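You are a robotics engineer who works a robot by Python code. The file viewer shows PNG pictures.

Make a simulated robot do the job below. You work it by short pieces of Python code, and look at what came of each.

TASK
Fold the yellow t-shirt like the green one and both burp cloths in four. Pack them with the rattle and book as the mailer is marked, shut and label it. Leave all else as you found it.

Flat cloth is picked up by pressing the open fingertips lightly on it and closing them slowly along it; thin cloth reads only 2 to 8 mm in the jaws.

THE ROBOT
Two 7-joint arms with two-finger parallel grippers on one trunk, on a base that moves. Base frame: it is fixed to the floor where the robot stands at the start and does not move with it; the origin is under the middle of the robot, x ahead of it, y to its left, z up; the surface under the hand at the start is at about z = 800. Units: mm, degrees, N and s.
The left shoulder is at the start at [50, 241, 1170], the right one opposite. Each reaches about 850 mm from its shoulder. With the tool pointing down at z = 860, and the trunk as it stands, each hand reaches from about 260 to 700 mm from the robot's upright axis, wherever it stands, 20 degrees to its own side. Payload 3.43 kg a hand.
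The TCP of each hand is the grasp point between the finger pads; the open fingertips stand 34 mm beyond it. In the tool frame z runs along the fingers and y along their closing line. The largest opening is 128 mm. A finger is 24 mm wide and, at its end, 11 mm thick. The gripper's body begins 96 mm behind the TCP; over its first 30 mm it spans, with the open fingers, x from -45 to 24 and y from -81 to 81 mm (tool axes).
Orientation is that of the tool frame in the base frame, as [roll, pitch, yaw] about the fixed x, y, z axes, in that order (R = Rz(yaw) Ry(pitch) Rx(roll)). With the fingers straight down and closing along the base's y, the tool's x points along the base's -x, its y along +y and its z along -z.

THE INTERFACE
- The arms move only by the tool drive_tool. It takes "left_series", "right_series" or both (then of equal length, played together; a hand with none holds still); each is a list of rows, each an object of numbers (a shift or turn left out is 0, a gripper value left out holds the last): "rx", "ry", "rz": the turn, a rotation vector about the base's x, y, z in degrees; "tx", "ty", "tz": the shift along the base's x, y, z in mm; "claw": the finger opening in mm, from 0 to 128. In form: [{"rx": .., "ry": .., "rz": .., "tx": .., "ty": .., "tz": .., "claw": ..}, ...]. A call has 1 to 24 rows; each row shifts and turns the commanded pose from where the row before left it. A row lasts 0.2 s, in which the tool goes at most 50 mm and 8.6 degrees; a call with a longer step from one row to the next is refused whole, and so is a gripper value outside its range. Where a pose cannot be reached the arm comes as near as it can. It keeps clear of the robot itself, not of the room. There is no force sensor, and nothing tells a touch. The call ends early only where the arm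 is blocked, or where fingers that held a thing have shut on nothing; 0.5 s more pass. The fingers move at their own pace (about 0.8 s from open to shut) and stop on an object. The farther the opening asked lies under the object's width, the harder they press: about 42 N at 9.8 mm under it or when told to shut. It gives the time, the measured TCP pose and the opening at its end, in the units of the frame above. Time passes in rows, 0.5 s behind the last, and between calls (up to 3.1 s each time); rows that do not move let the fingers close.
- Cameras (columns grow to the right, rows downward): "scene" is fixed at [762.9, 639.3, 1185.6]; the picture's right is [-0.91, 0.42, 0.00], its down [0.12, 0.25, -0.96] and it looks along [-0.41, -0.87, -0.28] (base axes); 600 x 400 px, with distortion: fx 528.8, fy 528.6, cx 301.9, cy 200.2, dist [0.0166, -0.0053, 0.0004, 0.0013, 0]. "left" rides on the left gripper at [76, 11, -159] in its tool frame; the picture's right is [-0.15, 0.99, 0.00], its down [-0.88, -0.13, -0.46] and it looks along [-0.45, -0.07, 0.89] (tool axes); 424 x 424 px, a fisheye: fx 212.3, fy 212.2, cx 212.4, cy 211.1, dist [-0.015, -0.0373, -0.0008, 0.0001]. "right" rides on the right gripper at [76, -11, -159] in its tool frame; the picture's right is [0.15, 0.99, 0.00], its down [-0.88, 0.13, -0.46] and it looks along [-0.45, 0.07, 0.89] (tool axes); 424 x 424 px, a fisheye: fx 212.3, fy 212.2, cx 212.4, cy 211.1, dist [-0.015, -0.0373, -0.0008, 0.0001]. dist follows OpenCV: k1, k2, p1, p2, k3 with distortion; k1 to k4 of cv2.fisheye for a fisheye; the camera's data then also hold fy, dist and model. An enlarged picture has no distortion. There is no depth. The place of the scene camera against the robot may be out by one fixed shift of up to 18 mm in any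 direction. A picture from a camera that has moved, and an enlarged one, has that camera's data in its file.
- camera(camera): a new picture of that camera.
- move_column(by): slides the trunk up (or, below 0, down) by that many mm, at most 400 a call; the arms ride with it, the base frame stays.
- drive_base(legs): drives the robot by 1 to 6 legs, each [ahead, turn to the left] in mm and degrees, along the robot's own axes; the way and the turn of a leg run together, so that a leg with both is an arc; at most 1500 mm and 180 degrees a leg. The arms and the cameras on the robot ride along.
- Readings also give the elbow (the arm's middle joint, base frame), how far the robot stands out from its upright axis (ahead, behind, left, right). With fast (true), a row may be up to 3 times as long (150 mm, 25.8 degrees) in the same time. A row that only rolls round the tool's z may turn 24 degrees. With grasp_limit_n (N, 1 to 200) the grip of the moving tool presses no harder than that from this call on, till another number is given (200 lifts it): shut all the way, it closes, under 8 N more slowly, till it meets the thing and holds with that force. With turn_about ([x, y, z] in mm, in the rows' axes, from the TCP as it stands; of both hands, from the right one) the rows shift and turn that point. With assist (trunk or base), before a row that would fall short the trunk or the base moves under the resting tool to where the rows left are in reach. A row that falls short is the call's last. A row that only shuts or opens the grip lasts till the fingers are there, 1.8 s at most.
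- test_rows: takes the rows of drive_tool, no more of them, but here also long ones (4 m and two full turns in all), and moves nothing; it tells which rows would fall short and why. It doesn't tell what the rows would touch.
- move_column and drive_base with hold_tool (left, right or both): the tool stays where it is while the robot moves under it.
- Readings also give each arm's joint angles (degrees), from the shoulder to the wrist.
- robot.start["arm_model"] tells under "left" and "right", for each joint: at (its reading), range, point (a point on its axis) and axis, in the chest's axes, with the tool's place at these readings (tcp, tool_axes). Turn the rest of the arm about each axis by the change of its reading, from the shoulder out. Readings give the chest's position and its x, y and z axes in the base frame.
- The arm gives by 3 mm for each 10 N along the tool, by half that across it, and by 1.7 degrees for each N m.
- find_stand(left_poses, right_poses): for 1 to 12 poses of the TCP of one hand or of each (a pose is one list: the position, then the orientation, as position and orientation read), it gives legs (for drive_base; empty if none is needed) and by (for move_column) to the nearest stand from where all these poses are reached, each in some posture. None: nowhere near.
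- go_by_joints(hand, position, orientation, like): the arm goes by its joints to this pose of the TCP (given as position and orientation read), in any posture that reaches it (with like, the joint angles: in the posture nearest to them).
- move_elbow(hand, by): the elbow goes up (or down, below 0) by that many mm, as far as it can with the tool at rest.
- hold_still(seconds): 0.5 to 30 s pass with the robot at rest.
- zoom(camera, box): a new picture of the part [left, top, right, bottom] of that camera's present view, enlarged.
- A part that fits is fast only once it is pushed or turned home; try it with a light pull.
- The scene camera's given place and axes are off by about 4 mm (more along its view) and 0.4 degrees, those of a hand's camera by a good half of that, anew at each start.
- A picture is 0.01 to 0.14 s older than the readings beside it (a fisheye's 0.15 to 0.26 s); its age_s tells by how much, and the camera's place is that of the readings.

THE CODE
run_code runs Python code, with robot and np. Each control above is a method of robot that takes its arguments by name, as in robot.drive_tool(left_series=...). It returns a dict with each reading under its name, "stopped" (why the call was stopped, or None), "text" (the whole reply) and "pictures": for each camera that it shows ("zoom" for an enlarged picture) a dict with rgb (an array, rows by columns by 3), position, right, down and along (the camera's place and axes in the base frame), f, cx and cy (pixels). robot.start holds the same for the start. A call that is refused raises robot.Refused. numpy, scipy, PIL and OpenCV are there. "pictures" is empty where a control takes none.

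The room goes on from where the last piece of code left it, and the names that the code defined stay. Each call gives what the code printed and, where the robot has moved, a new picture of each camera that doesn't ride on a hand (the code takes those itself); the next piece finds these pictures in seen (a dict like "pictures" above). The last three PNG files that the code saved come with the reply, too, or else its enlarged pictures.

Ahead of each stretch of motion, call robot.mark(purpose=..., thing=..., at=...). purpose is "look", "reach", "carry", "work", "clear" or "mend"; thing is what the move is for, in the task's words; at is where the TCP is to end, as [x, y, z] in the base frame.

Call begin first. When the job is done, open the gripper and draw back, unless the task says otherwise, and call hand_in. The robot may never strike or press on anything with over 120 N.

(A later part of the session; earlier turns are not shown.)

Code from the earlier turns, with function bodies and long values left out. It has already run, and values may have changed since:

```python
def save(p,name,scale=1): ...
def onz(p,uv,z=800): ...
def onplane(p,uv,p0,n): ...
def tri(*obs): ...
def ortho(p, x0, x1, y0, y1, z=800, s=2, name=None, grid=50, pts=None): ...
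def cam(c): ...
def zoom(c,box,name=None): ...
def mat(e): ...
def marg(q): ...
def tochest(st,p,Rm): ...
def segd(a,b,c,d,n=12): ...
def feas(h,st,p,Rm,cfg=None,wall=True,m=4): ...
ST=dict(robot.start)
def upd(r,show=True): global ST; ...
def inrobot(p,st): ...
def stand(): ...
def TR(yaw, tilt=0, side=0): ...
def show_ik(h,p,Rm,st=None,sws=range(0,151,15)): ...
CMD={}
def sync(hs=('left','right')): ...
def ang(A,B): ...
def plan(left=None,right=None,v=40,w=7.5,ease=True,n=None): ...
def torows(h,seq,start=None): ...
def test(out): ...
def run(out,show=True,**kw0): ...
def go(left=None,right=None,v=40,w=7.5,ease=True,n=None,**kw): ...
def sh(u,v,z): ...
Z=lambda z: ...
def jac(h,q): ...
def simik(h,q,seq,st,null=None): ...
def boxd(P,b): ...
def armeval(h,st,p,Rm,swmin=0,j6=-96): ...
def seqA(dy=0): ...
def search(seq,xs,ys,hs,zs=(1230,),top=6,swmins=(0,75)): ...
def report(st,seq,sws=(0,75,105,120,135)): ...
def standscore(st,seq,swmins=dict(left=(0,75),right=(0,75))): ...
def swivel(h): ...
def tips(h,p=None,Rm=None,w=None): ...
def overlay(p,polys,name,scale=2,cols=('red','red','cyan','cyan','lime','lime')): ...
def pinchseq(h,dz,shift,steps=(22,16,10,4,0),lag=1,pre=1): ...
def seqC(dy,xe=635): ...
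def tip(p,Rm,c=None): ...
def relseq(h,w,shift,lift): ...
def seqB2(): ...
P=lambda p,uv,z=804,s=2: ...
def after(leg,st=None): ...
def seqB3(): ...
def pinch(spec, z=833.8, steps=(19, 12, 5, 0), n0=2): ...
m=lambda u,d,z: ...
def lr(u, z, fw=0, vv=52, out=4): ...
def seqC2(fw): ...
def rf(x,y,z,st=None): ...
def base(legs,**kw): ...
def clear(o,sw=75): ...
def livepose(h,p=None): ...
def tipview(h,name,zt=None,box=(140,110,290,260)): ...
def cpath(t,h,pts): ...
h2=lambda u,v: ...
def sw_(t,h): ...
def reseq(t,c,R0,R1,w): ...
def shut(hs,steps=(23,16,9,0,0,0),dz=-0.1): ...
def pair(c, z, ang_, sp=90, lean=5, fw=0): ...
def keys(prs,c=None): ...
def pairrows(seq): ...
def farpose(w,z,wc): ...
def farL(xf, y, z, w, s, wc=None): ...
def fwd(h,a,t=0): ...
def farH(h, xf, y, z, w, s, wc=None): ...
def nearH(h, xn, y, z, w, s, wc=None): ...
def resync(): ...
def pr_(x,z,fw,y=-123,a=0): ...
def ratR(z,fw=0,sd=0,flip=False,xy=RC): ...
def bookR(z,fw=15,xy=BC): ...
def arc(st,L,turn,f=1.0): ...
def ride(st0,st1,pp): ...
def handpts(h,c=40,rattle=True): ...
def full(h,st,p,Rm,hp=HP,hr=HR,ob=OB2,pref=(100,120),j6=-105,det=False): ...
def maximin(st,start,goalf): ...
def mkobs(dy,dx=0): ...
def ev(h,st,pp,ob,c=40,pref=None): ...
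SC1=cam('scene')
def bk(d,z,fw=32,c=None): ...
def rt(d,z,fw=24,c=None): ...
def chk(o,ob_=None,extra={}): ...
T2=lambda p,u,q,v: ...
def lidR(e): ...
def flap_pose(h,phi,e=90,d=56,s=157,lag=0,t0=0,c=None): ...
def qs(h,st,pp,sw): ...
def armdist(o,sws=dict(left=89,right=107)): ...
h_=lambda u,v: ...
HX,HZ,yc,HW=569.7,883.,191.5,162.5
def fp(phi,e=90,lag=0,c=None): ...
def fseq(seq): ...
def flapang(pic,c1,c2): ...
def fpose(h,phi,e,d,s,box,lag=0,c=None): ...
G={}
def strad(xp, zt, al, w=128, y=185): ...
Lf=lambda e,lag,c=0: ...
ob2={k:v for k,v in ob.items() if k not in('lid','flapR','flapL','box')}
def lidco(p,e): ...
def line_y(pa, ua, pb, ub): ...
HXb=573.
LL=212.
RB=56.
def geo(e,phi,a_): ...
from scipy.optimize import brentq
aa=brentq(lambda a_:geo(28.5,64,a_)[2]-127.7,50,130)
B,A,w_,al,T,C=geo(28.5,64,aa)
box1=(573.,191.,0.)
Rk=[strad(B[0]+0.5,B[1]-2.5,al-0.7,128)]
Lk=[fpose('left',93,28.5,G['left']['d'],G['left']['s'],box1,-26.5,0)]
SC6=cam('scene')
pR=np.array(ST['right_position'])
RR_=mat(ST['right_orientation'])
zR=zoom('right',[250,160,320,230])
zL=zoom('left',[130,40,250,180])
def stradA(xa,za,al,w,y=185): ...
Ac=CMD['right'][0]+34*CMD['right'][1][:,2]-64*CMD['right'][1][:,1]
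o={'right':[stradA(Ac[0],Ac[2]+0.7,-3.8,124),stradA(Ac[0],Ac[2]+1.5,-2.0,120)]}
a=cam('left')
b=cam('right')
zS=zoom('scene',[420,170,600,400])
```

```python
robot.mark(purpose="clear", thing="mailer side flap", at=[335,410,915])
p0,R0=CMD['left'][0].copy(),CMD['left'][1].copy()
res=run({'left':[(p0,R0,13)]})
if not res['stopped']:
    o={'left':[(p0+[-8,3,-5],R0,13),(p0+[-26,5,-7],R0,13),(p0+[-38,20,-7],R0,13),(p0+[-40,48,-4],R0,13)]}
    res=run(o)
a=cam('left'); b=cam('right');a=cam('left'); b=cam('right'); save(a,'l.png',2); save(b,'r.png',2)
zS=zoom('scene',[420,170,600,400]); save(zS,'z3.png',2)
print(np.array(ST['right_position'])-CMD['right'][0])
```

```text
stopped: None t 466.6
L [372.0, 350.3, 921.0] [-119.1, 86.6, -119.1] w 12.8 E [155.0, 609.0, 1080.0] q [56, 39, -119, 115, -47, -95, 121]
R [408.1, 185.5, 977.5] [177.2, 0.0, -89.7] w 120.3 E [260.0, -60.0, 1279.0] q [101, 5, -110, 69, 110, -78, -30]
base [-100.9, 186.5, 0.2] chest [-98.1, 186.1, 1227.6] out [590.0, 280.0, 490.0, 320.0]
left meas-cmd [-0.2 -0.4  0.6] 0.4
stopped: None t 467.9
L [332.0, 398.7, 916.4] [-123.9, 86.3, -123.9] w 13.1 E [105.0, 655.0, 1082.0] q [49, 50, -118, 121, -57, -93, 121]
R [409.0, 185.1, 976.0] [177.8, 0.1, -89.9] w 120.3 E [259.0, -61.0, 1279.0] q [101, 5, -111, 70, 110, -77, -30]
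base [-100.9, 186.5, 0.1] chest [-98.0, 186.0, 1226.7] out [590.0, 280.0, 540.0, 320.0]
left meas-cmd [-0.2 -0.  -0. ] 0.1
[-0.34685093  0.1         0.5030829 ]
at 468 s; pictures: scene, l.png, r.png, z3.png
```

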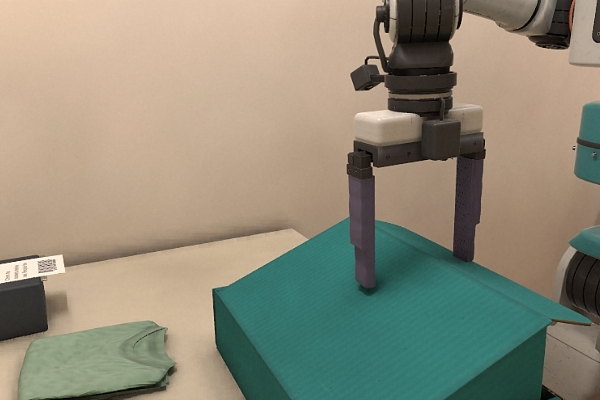

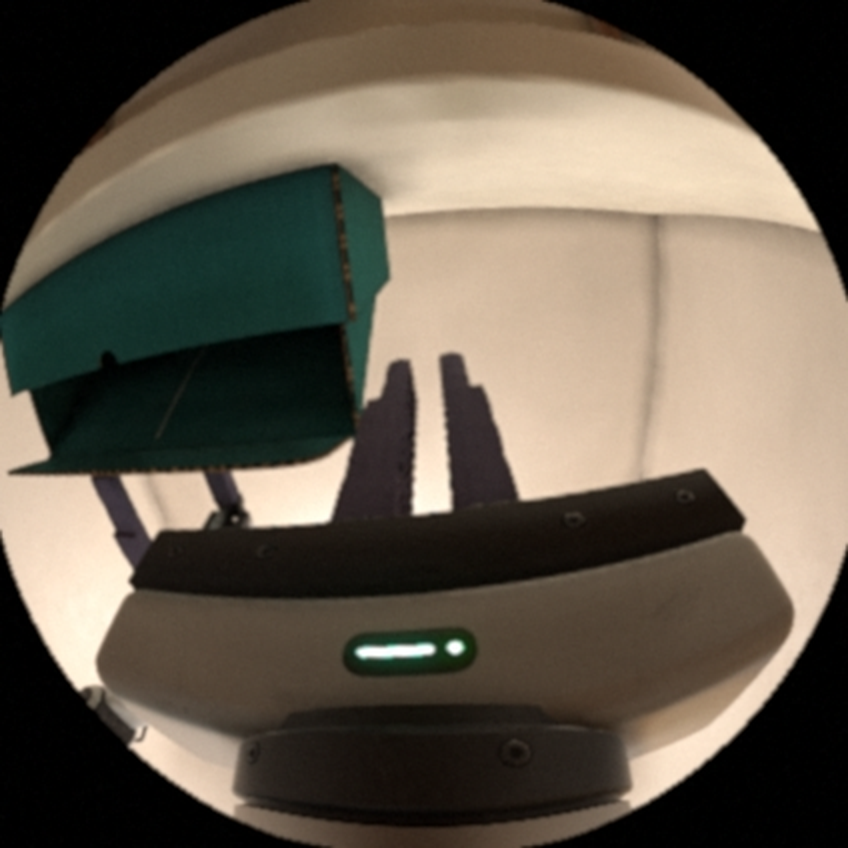

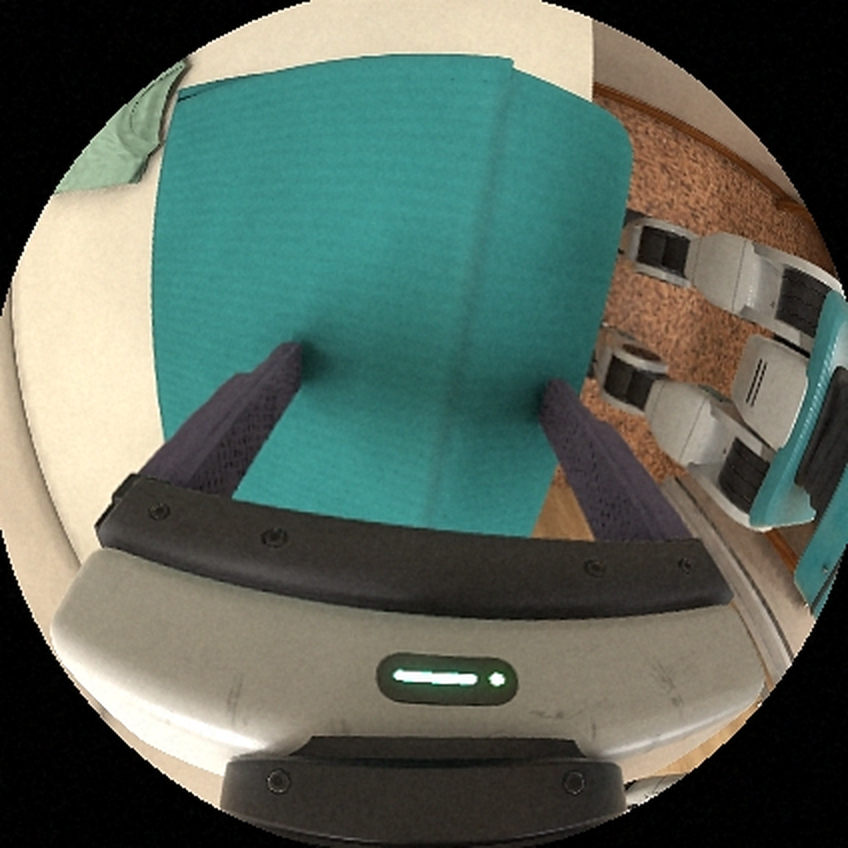

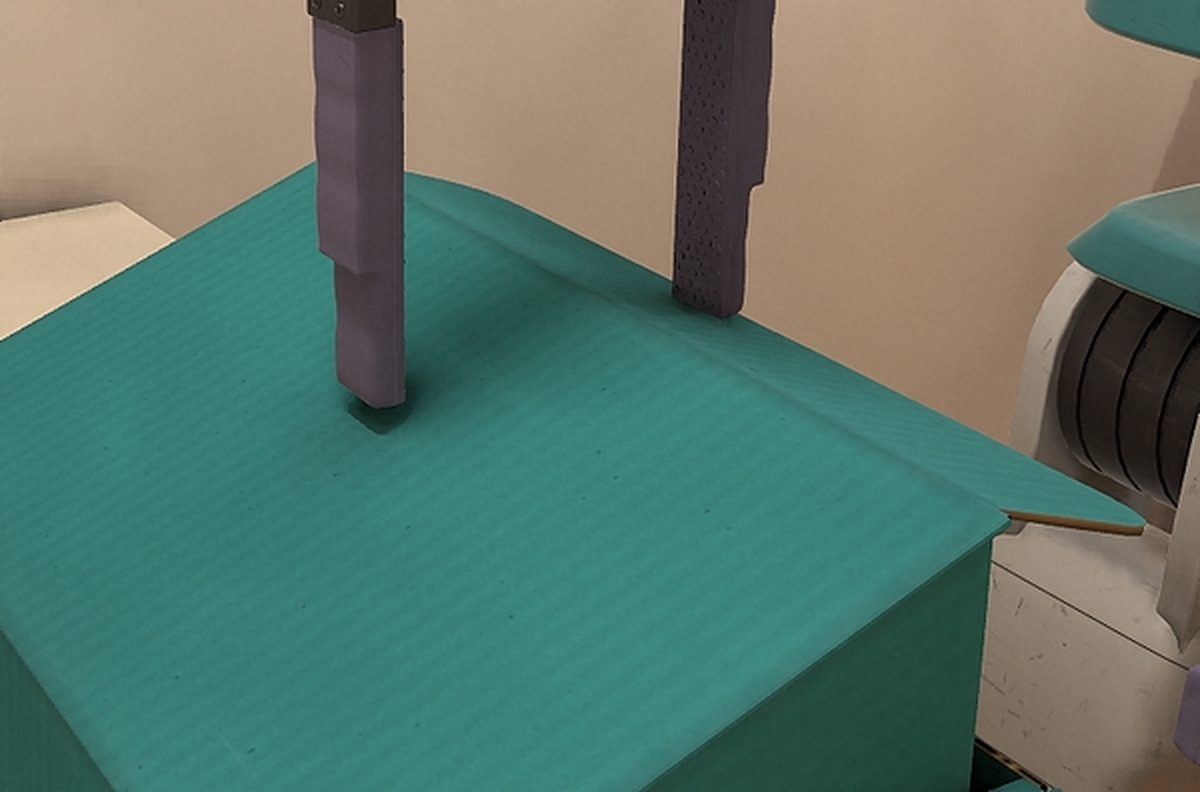

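```python
RA12=b;LA12=a;SC7=cam('scene')
print('back R top',tri((b,h_(177,90)),(SC7,(212,289.5))),'back R bottom',onz(SC7,(216,347),800).round(1),'(orig',onz(SC1,(233.5,345),800).round(1),')')
print('lid top R',onplane(b,h_(514,60),[0,27,0],[0,1,0]).round(1))
print('front L top',tri((a,h_(356,318)),(zS,h_(1022,778))),'bottom',P(a,(337,163),800),'back L bottom',P(a,(381,195),800))
print('crease line',line_y(b,h_(452,380),zS,h_(640,320)))
print('lid top L',onplane(zS,h_(1009,516),[0,354,0],[0,1,0]).round(1),tri((a,h_(356,436)),(zS,h_(1009,516))))
print('tip edge', line_y(b,h_(592,372),zS,h_(800,340)))
pR=np.array(ST['right_position']);RR_=mat(ST['right_orientation'])
print('B,A inner tip',(pR+34*RR_[:,2]+60*RR_[:,1]).round(1),(pR+34*RR_[:,2]-60*RR_[:,1]).round(1))
ortho(b,300,700,-100,400,883,2,'o.png')
```

```text
back R top (array([601.3,   9.2, 878.2]), array([0.6, 0.6])) back R bottom [602.9  22.8 800. ] (orig [580.1  28.  800. ] )
lid top R [396.   27.  967.4]
front L top (array([384.5, 364.6, 883.2]), array([1.1, 1.1])) bottom [384. 365. 800.] back L bottom [564.1 368.1 800. ]
crease line [397.5 960.1]
lid top L [390.6 354.  956.8] (array([390.3, 353.3, 954.3]), array([2., 2.]))
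tip edge [318.3 934.8]
B,A inner tip [347.7 185.  944.3] [467.7 185.3 939.7]
at 468 s; pictures: o.png
```

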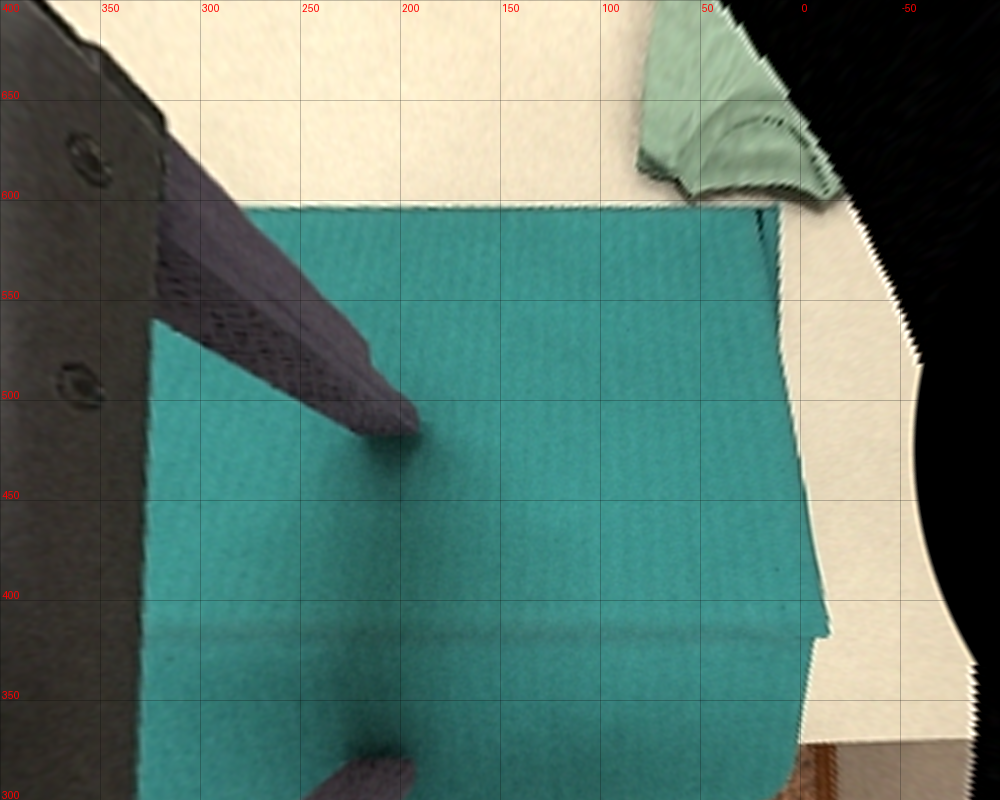

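```python
HXb=595.5
def rotH(p,deg):
    v=np.array([p[0]-HXb,p[1]-HZ]);a_=np.radians(deg);c,s=np.cos(a_),np.sin(a_)
    return np.array([HXb+c*v[0]+s*v[1],HZ-s*v[0]+c*v[1]])
Bc=CMD['right'][0]+34*CMD['right'][1][:,2]+60*CMD['right'][1][:,1]; print(Bc, rotH(Bc[[0,2]],10))
Rk=[strad(*rotH(Bc[[0,2]],d_),-2,120) for d_ in (3,7,11)]
Lk=[tip((385,425,915),TR(0,62),20),tip((430,440,925),TR(0,30),30),tip((478,440,935),TR(0,0),40)]
o=plan(left=Lk,right=Rk,v=44,w=8.2)
chk(o,ob2); armdist(o); print(len(o['left']))
if test(o):
    robot.mark(purpose="reach", thing="mailer back wall", at=np.round(o['left'][-1][0]).tolist())
    res=run(o)
    a=cam('left'); b=cam('right');a=cam('left'); b=cam('right'); save(a,'l.png',2); save(b,'r.png',2)
    zS=zoom('scene',[420,170,600,400]); save(zS,'z3.png',2)
```

```text
[348.19681843 185.         943.61159879] [362.47900312 985.63451922]
left [(73, 'frame', 41), (59, 'frame', 41), (49, 'frame', 41), (43, 'frame', 41), (40, 'frame', 41), (41, 'frame', 41), (48, 'frame', 41), (60, 'frame', 41), (78, 'frame', 41), (101, 'frame', 41), (133, 'frame', 41), (154, 'frame', 41)]
right [(270, 'rwall', 27), (270, 'rwall', 27), (271, 'rwall', 27), (271, 'rwall', 27), (272, 'rwall', 27), (273, 'rwall', 27), (274, 'rwall', 27), (275, 'rwall', 27), (276, 'rwall', 27), (277, 'rwall', 27), (278, 'rwall', 27), (279, 'rwall', 27)]
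between arms [173, 174, 173, 170, 166, 163, 158, 148, 141, 140, 139, 141]
12
12 rows: every row is in reach
stopped: None t 470.8
L [477.5, 439.9, 969.5] [-179.6, -0.2, 179.7] w 40.0 E [217.0, 587.0, 1237.0] q [93, 34, -99, 68, 96, -84, 33]
R [425.7, 185.1, 1021.7] [178.0, 0.0, -89.9] w 120.0 E [256.0, -54.0, 1298.0] q [104, 4, -109, 64, 113, -82, -34]
base [-100.9, 186.5, 0.2] chest [-98.0, 186.1, 1227.2] out [620.0, 280.0, 470.0, 310.0]
left meas-cmd [-0.5 -0.1  0.5] 0.5
right meas-cmd [0.2 0.1 0.1] 0.1
at 471 s; pictures: scene, l.png, r.png, z3.png
```

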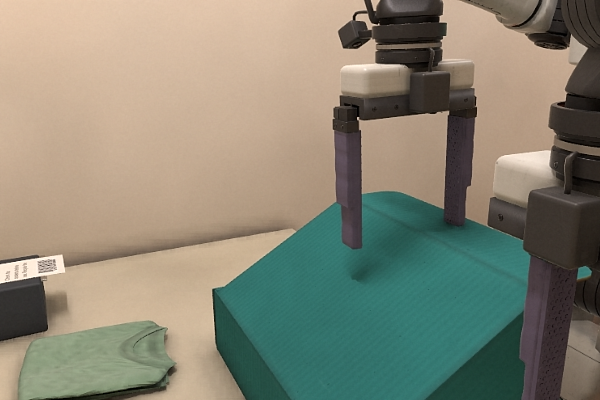

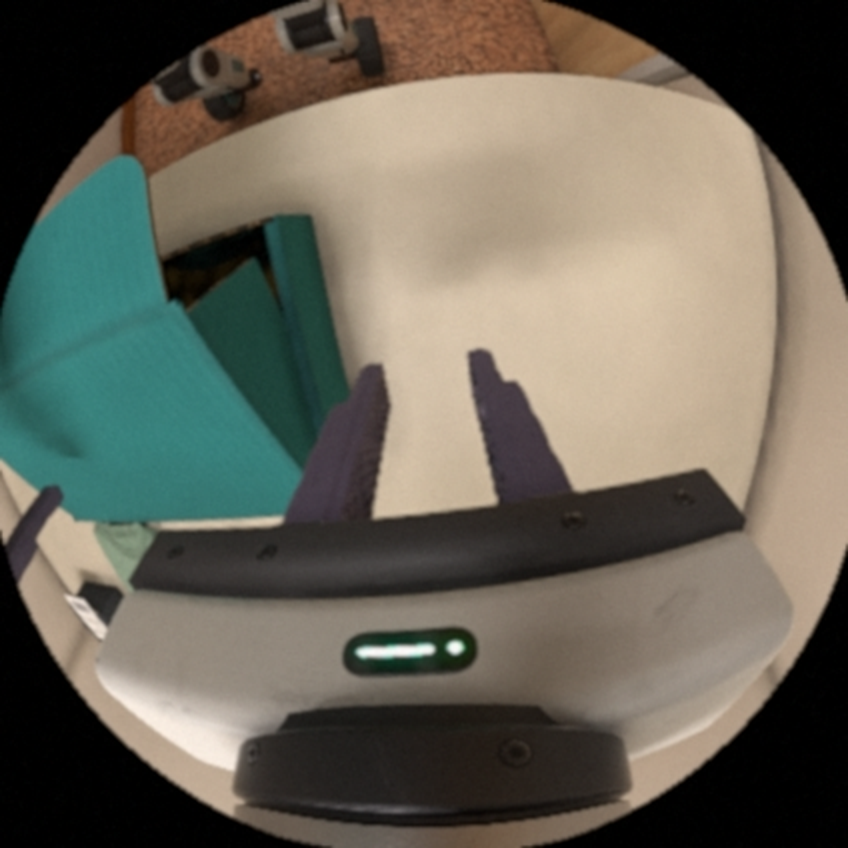

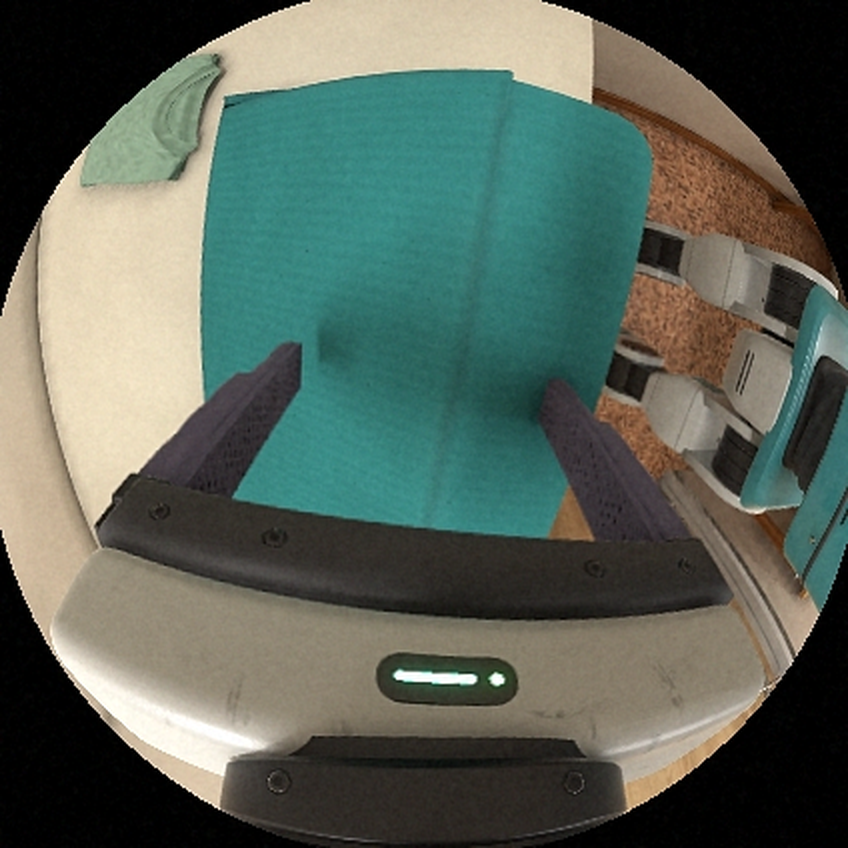

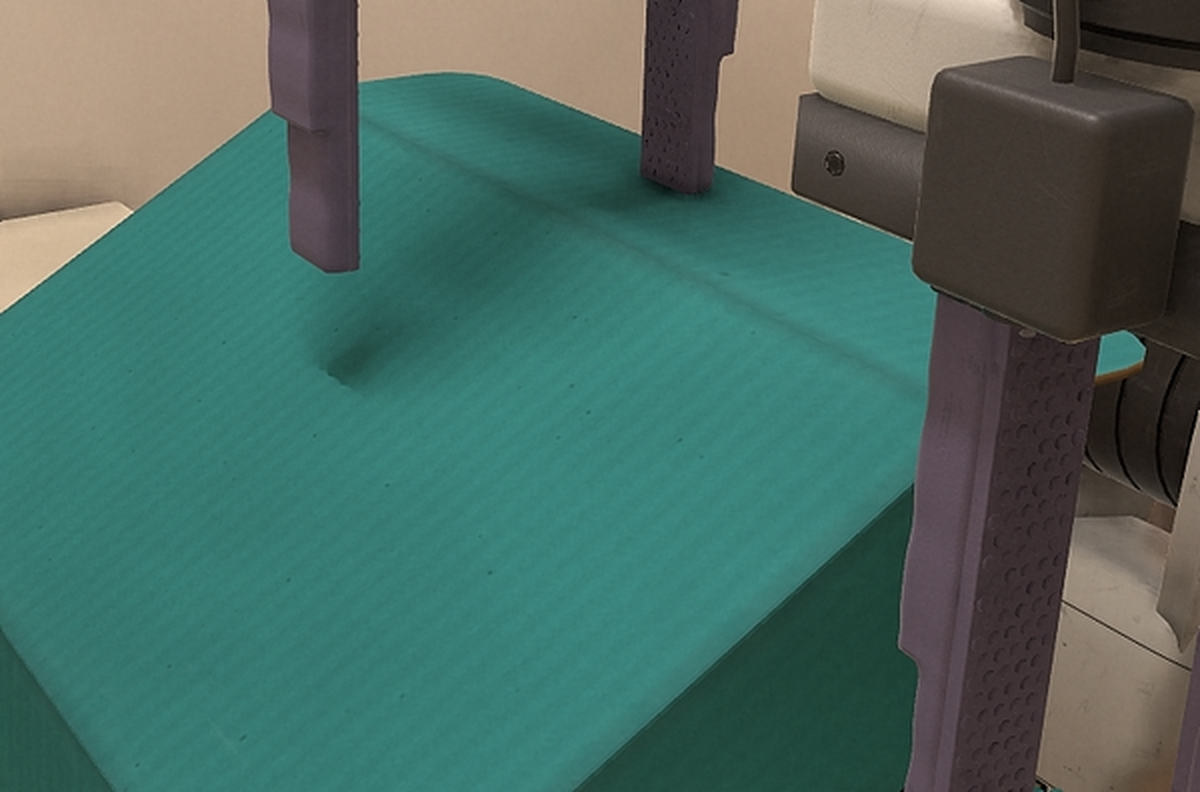

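```python
r=base([[135,0]],hold_tool="right")
print(r['stopped'],stand(),swivel('left'),swivel('right'))
a=cam('left'); b=cam('right');a=cam('left'); b=cam('right'); save(a,'l.png',2); save(b,'r.png',2)
```

```text
stopped: None t 473.9
L [609.9, 440.9, 969.1] [-179.8, 0.0, 179.8] w 40.0 E [349.0, 588.0, 1237.0] q [93, 34, -100, 68, 95, -84, 33]
R [422.9, 185.0, 1021.7] [178.0, 0.0, -89.9] w 120.0 E [373.0, -100.0, 1335.0] q [112, 12, -108, 100, 112, -74, -9]
base [32.4, 186.4, 0.0] chest [34.3, 186.5, 1226.5] out [620.0, 280.0, 470.0, 340.0]
None (34.3, 186.5, np.float64(0.24637033345125245), 1226.5) 98 115
at 474 s; pictures: scene, l.png, r.png
```

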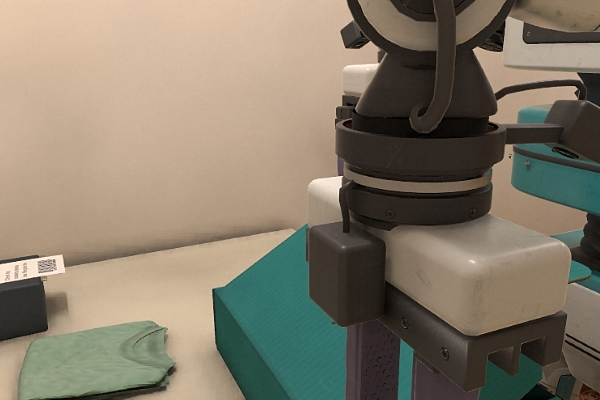

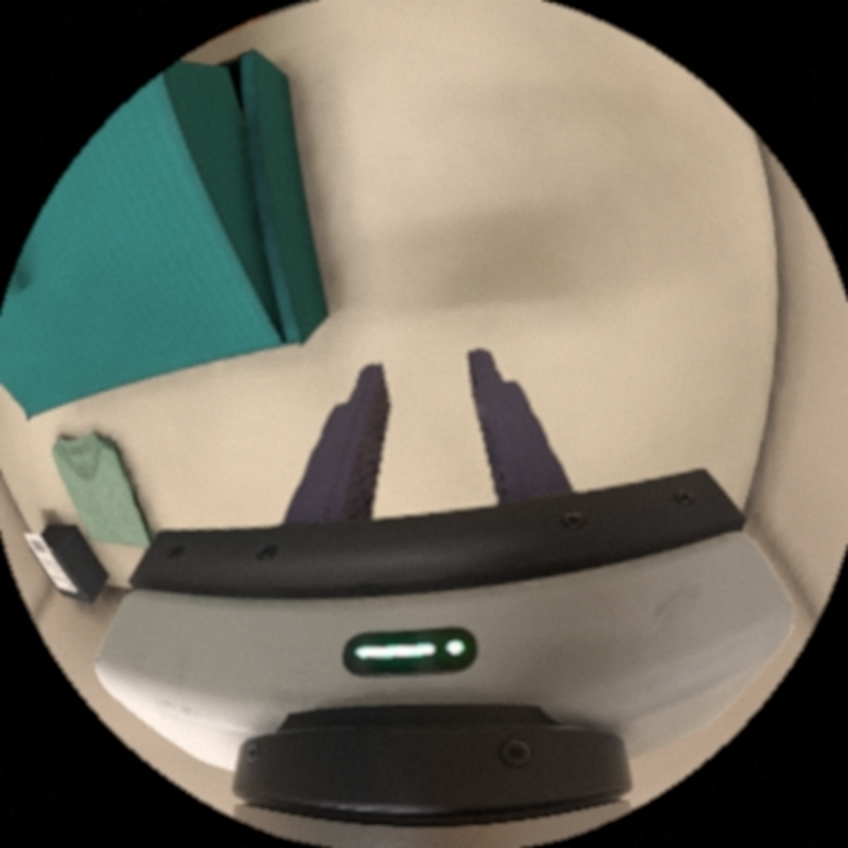

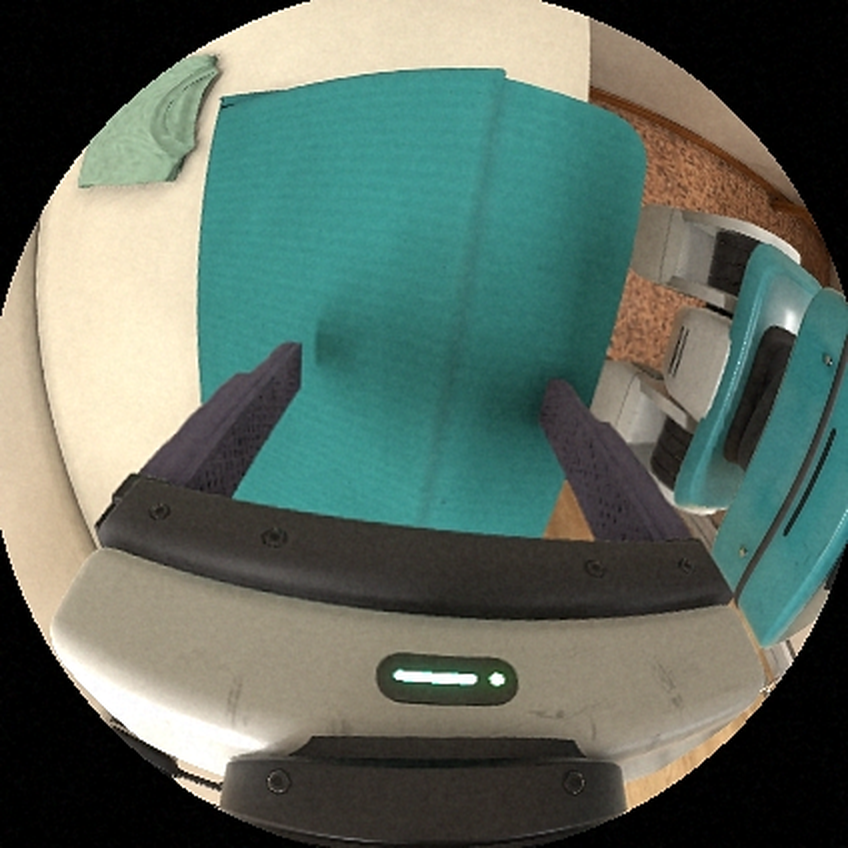

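```python
print('back L top',P(a,(302,343),883),'bottom',P(a,(327,315),800),'back R top',P(a,(29,416),883),'front L top',P(a,(254,49),883))
print('right cam: back R',P(b,(221,97),883),'lid top R',onplane(b,h_(505,70),[0,27,0],[0,1,0]).round(1),'crease',P(b,(449,380),988),'edge',P(b,(600,385),988))
Lk=[tip((622,395,915),TR(0),70),tip((622,300,880),TR(0),120),tip((616,250,852),TR(0),128)]
o=plan(left=Lk,v=40); o['right']=[tuple(CMD['right'])]*len(o['left']); armdist(o); o.pop('right'); chk(o,ob2); print(test(o))
```

```text
back L top [592.8 365.1 883. ] bottom [593.4 362.1 800. ] back R top [590.5  26.2 883. ] front L top [381.5 365.  883. ]
right cam: back R [596.9  10.8 883. ] lid top R [410.6  27.  997.8] crease [410.1 181.6 988. ] edge [329.6 172.1 988. ]
between arms [180, 158, 135, 114, 85, 57, 44]
left [(177, 'wall', 41), (201, 'wall', 41), (223, 'wall', 41), (238, 'far', 34), (238, 'far', 34), (241, 'far', 34), (244, 'far', 34)]
7 rows: every row is in reach
True
at 474 s; pictures: scene
```

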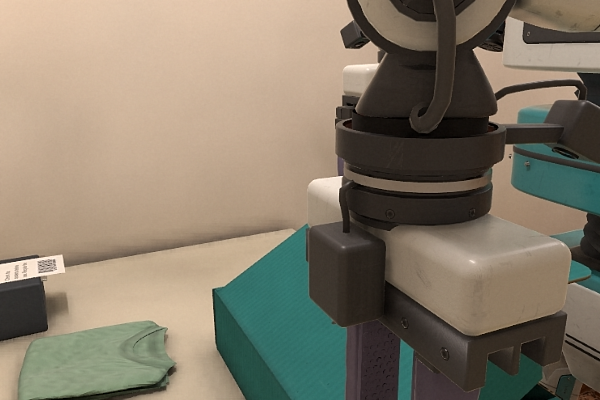

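```python
Lk=[tip((622,398,915),TR(0),70),tip((621,305,880),TR(0),120),tip((610,256,852),TR(0),128)]
o=plan(left=Lk,v=38)
if test(o):
    robot.mark(purpose="reach", thing="mailer back wall", at=np.round(o['left'][-1][0]).tolist())
    res=run(o,grasp_limit_n=200)
    a=cam('left'); b=cam('right');a=cam('left'); b=cam('right'); save(a,'l.png',2); save(b,'r.png',2)
```

```text
7 rows: every row is in reach
stopped: None t 475.6
L [609.7, 255.9, 886.5] [179.9, -0.1, 179.9] w 128.0 E [390.0, 449.0, 1189.0] q [83, 7, -100, 52, 92, -77, 45]
R [422.8, 185.0, 1021.8] [177.9, 0.0, -89.8] w 120.0 E [373.0, -99.0, 1336.0] q [112, 12, -109, 100, 111, -74, -9]
base [32.2, 186.4, 0.0] chest [34.0, 186.6, 1228.7] out [620.0, 280.0, 330.0, 340.0]
left meas-cmd [-0.3 -0.1  0.5] 0.2
at 476 s; pictures: scene, l.png, r.png
```

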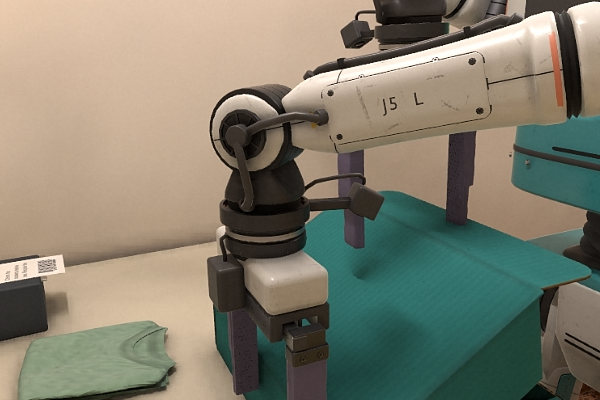

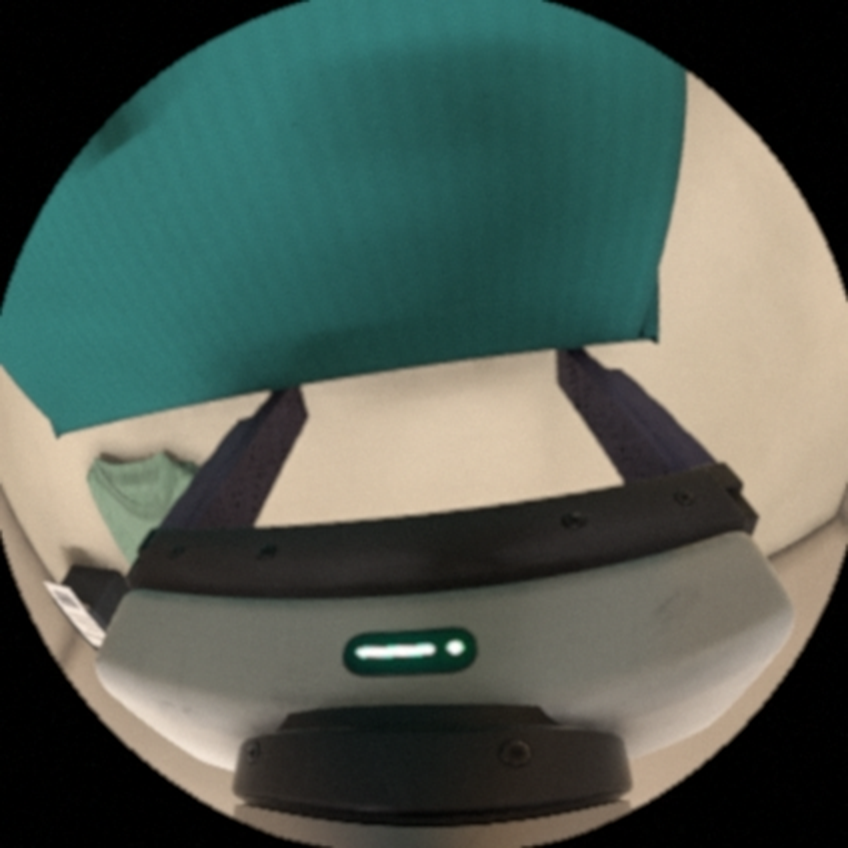

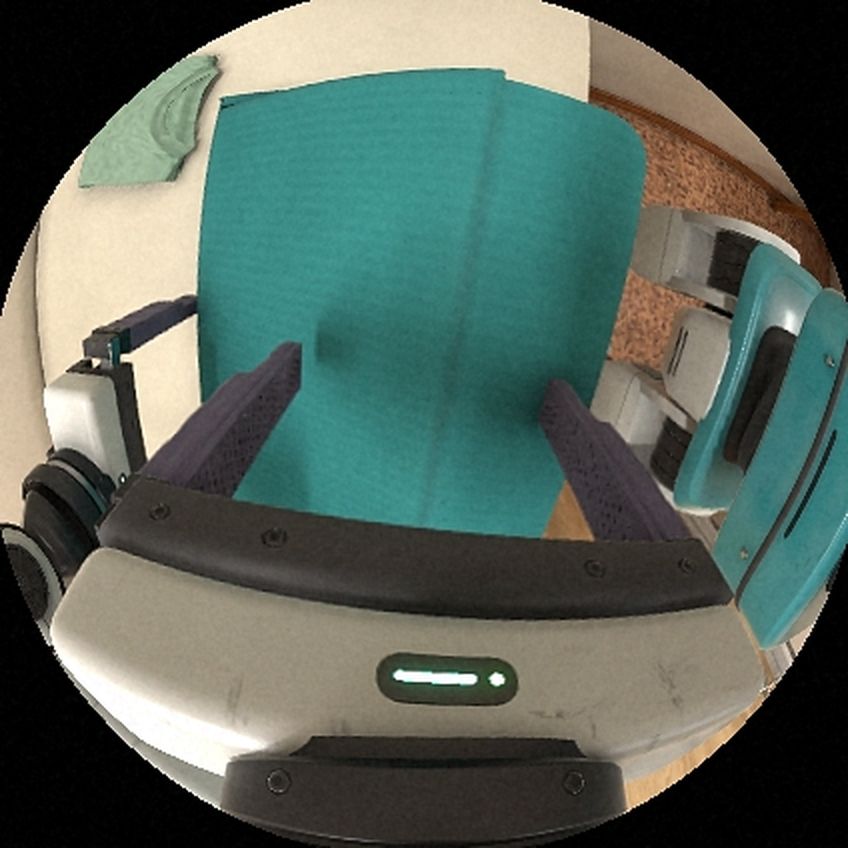

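```python
RB=48.3
def Brel(e,phi):
    global HXb
    B=geo(e,phi,90)[0]; return B-[HXb,HZ]
def foldrows(seq):
    o={'left':[],'right':[]}
    for e,phi,hx,al,comp in seq:
        B=Brel(e,phi)+[hx,HZ]+comp*np.array([1.,-1.])
        o['right'].append(strad(B[0],B[1],al,120)); o['left'].append(tip((hx+13.5-comp,256,852),TR(0),128))
    return o
seq=[(29.6,33,594,-1.8,0),(29.4,41,593,-1.2,0.3),(29.1,50,591,-0.5,0.7),(28.8,59,588.5,0.2,1.1),(28.5,68,586,0.9,1.4),(28.3,75,584,1.5,1.5)]
o=foldrows(seq); print([np.round(r_[0],1) for r_ in o['right']],CMD['right'][0]); armdist(o)
if test(o):
    robot.mark(purpose="work", thing="mailer front flap", at=np.round(o['right'][-1][0]).tolist())
    res=run(o)
    a=cam('left'); b=cam('right');a=cam('left'); b=cam('right'); save(a,'l.png',2); save(b,'r.png',2)
    zS=zoom('scene',[420,170,600,400]); save(zS,'z3.png',2)
```

```text
[array([ 422.4,  185. , 1018.4]), array([ 421.7,  185. , 1011.3]), array([ 421.1,  185. , 1003. ]), array([421.2, 185. , 995.2]), array([422.3, 185. , 988.1]), array([423.7, 185. , 983.4])] [ 422.9  185.  1021.7]
between arms [46, 45, 44, 42, 40, 40]
6 rows: every row is in reach
stopped: None t 477.1
L [597.6, 255.8, 886.6] [180.0, 0.6, -179.5] w 128.0 E [389.0, 464.0, 1191.0] q [84, 10, -100, 59, 90, -76, 50]
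R [423.3, 184.8, 984.2] [-179.0, 0.1, -89.9] w 120.3 E [378.0, -95.0, 1322.0] q [109, 11, -112, 103, 104, -69, -4]
base [32.2, 186.4, 0.0] chest [34.1, 186.6, 1228.7] out [610.0, 280.0, 340.0, 340.0]
left meas-cmd [ 1.6 -0.2  0.6] 0.8
right meas-cmd [-0.4 -0.2  0.8] 0.5
at 477 s; pictures: scene, l.png, r.png, z3.png
```

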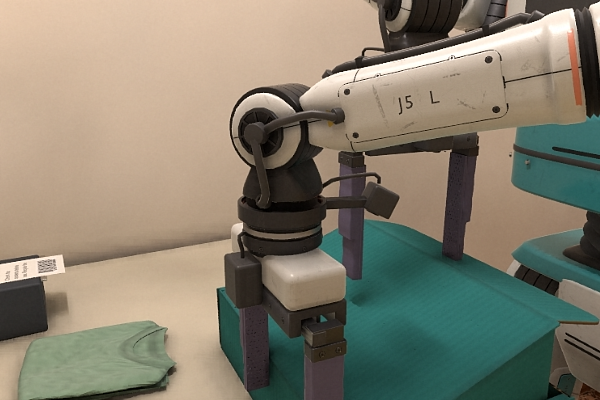

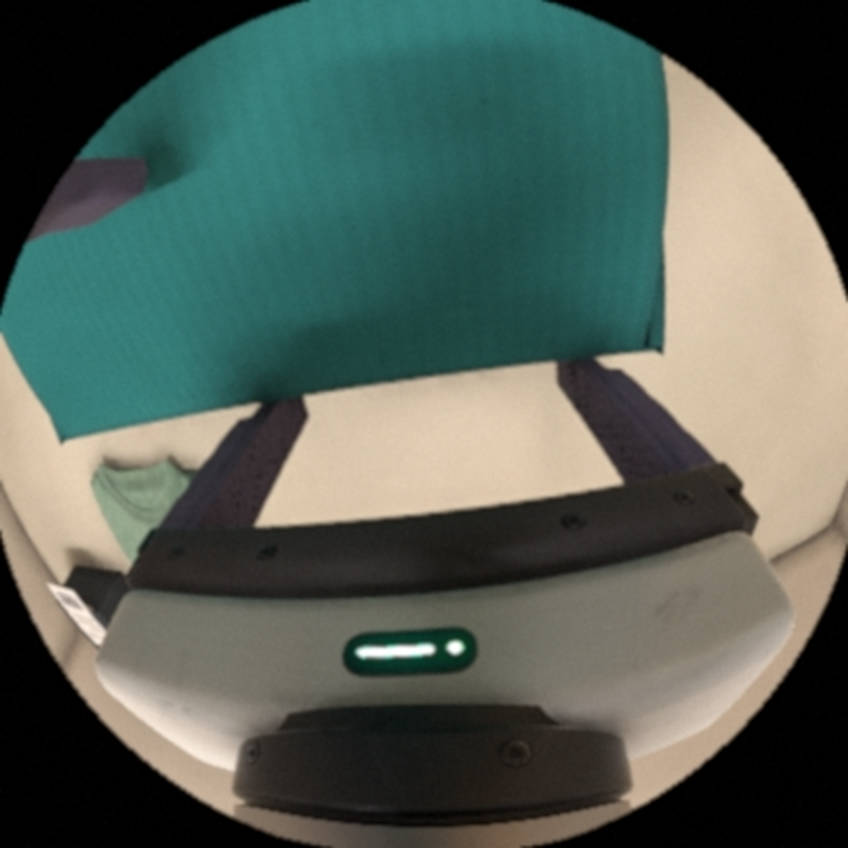

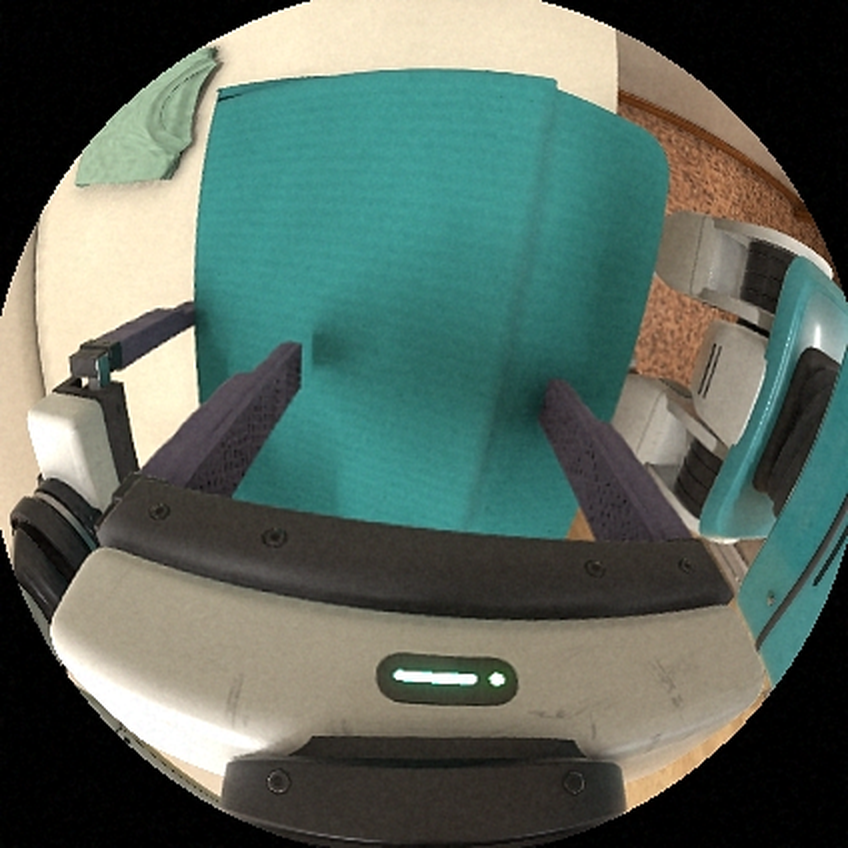

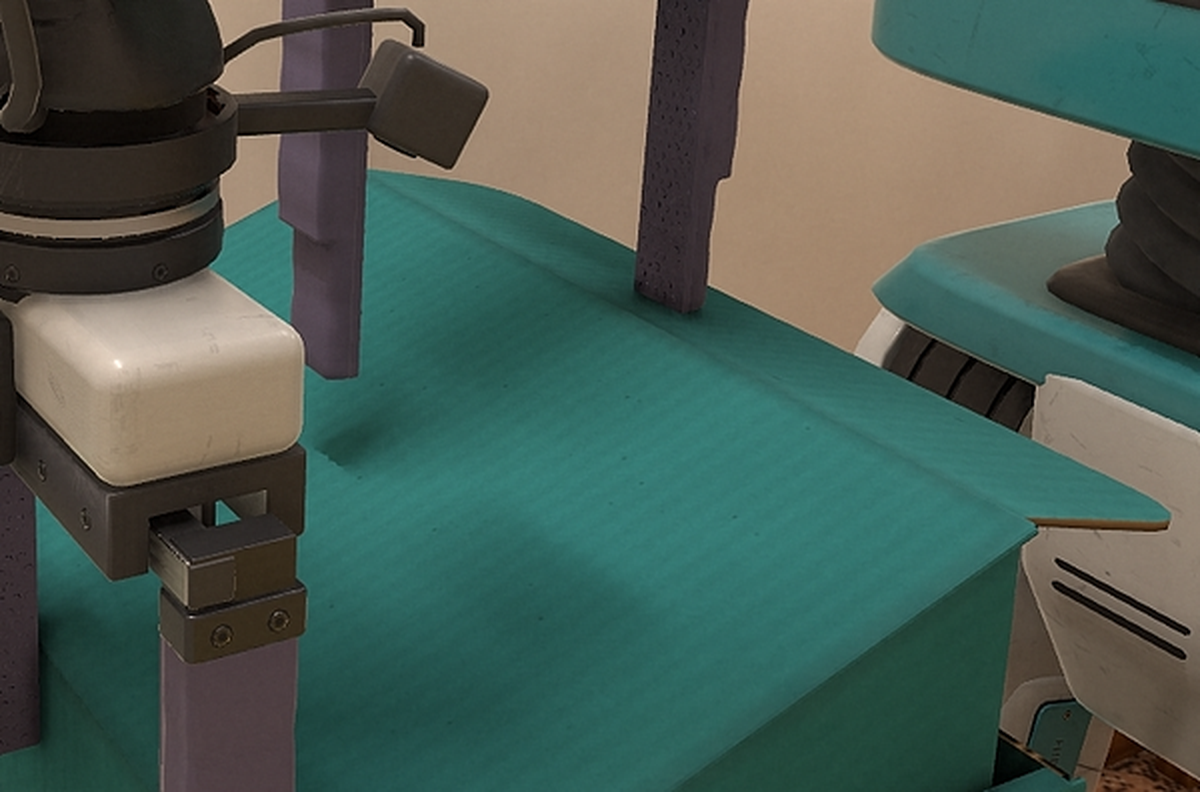

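```python
RA13=b;LA13=a
print('hinge L cam',P(a,(662,352),884),P(a,(60,442),884),'R cam',P(b,(218,90),884))
print('crease line',line_y(b,h_(502,380),zS,h_(640,320)),'lid top L',onplane(zS,h_(1034,524),[0,354,0],[0,1,0]).round(1))
print('tip edge', line_y(b,h_(636,350),zS,h_(850,358)), line_y(b,h_(655,260),zS,h_(640,243)))
print('flap left edge',onplane(zS,h_(1165,518),[0,351,0],[0,1,0]).round(1))
pR=np.array(ST['right_position']);RR_=mat(ST['right_orientation'])
print('B,A inner tip',(pR+34*RR_[:,2]+60*RR_[:,1]).round(1),(pR+34*RR_[:,2]-60*RR_[:,1]).round(1))
print('B tip by scene',onplane(zS,h_(668,306),[0,197,0],[0,1,0]).round(1),'A tip by scene',onplane(zS,h_(358,377),[0,197,0],[0,1,0]).round(1))
print('B tip by hand cam',P(b,(548,379),949.5), 'crease',P(b,(502,380),952),'edge',P(b,(630,380),938))
```

```text
hinge L cam [583.3 363.3 884. ] [585.7  19.7 884. ] R cam [591.3  13.6 884. ]
crease line [387.4 953.8] lid top L [380.8 354.  952.3]
tip edge [308.9 931.8] [316.3 940.4]
flap left edge [324.7 351.  939.4]
B,A inner tip [363.9 184.8 949.2] [483.9 185.  951.3]
B tip by scene [366.9 197.  951.3] A tip by scene [487.3 197.  948.7]
B tip by hand cam [363.2 172.5 949.5] crease [387.  176.2 952. ] edge [310.4 167.7 938. ]
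at 477 s; pictures: none, as the robot has not moved
```

```python
o={'right':[strad(352,950,-0.5,128),strad(335,950.5,-2.5,128),strad(318,949.5,-3.8,128),strad(309,947,-3.6,128),strad(305,943.5,-2.0,128),strad(305,939,0.2,128)]}
if test(o):
    robot.mark(purpose="mend", thing="mailer front flap", at=np.round(o['right'][-1][0]).tolist())
    res=run(o,grasp_limit_n=200)
    a=cam('left'); b=cam('right');a=cam('left'); b=cam('right'); save(b,'r.png',2)
    zS=zoom('scene',[420,170,600,400]); save(zS,'z3.png',2)
    zR=zoom('right',[245,160,315,230]); save(zR,'z2.png',2)
```

```text
6 rows: every row is in reach
stopped: None t 478.7
L [595.5, 255.7, 885.9] [180.0, 0.1, 180.0] w 128.0 E [389.0, 464.0, 1189.0] q [84, 10, -100, 59, 90, -77, 49]
R [368.5, 185.1, 973.6] [-179.7, 0.3, -90.0] w 128.0 E [376.0, -92.0, 1328.0] q [111, 11, -112, 113, 102, -66, 6]
base [32.2, 186.4, 0.0] chest [34.0, 186.6, 1226.5] out [610.0, 280.0, 340.0, 340.0]
right meas-cmd [-0.4  0.1  0.4] 0.3
at 479 s; pictures: scene, r.png, z3.png, z2.png
```

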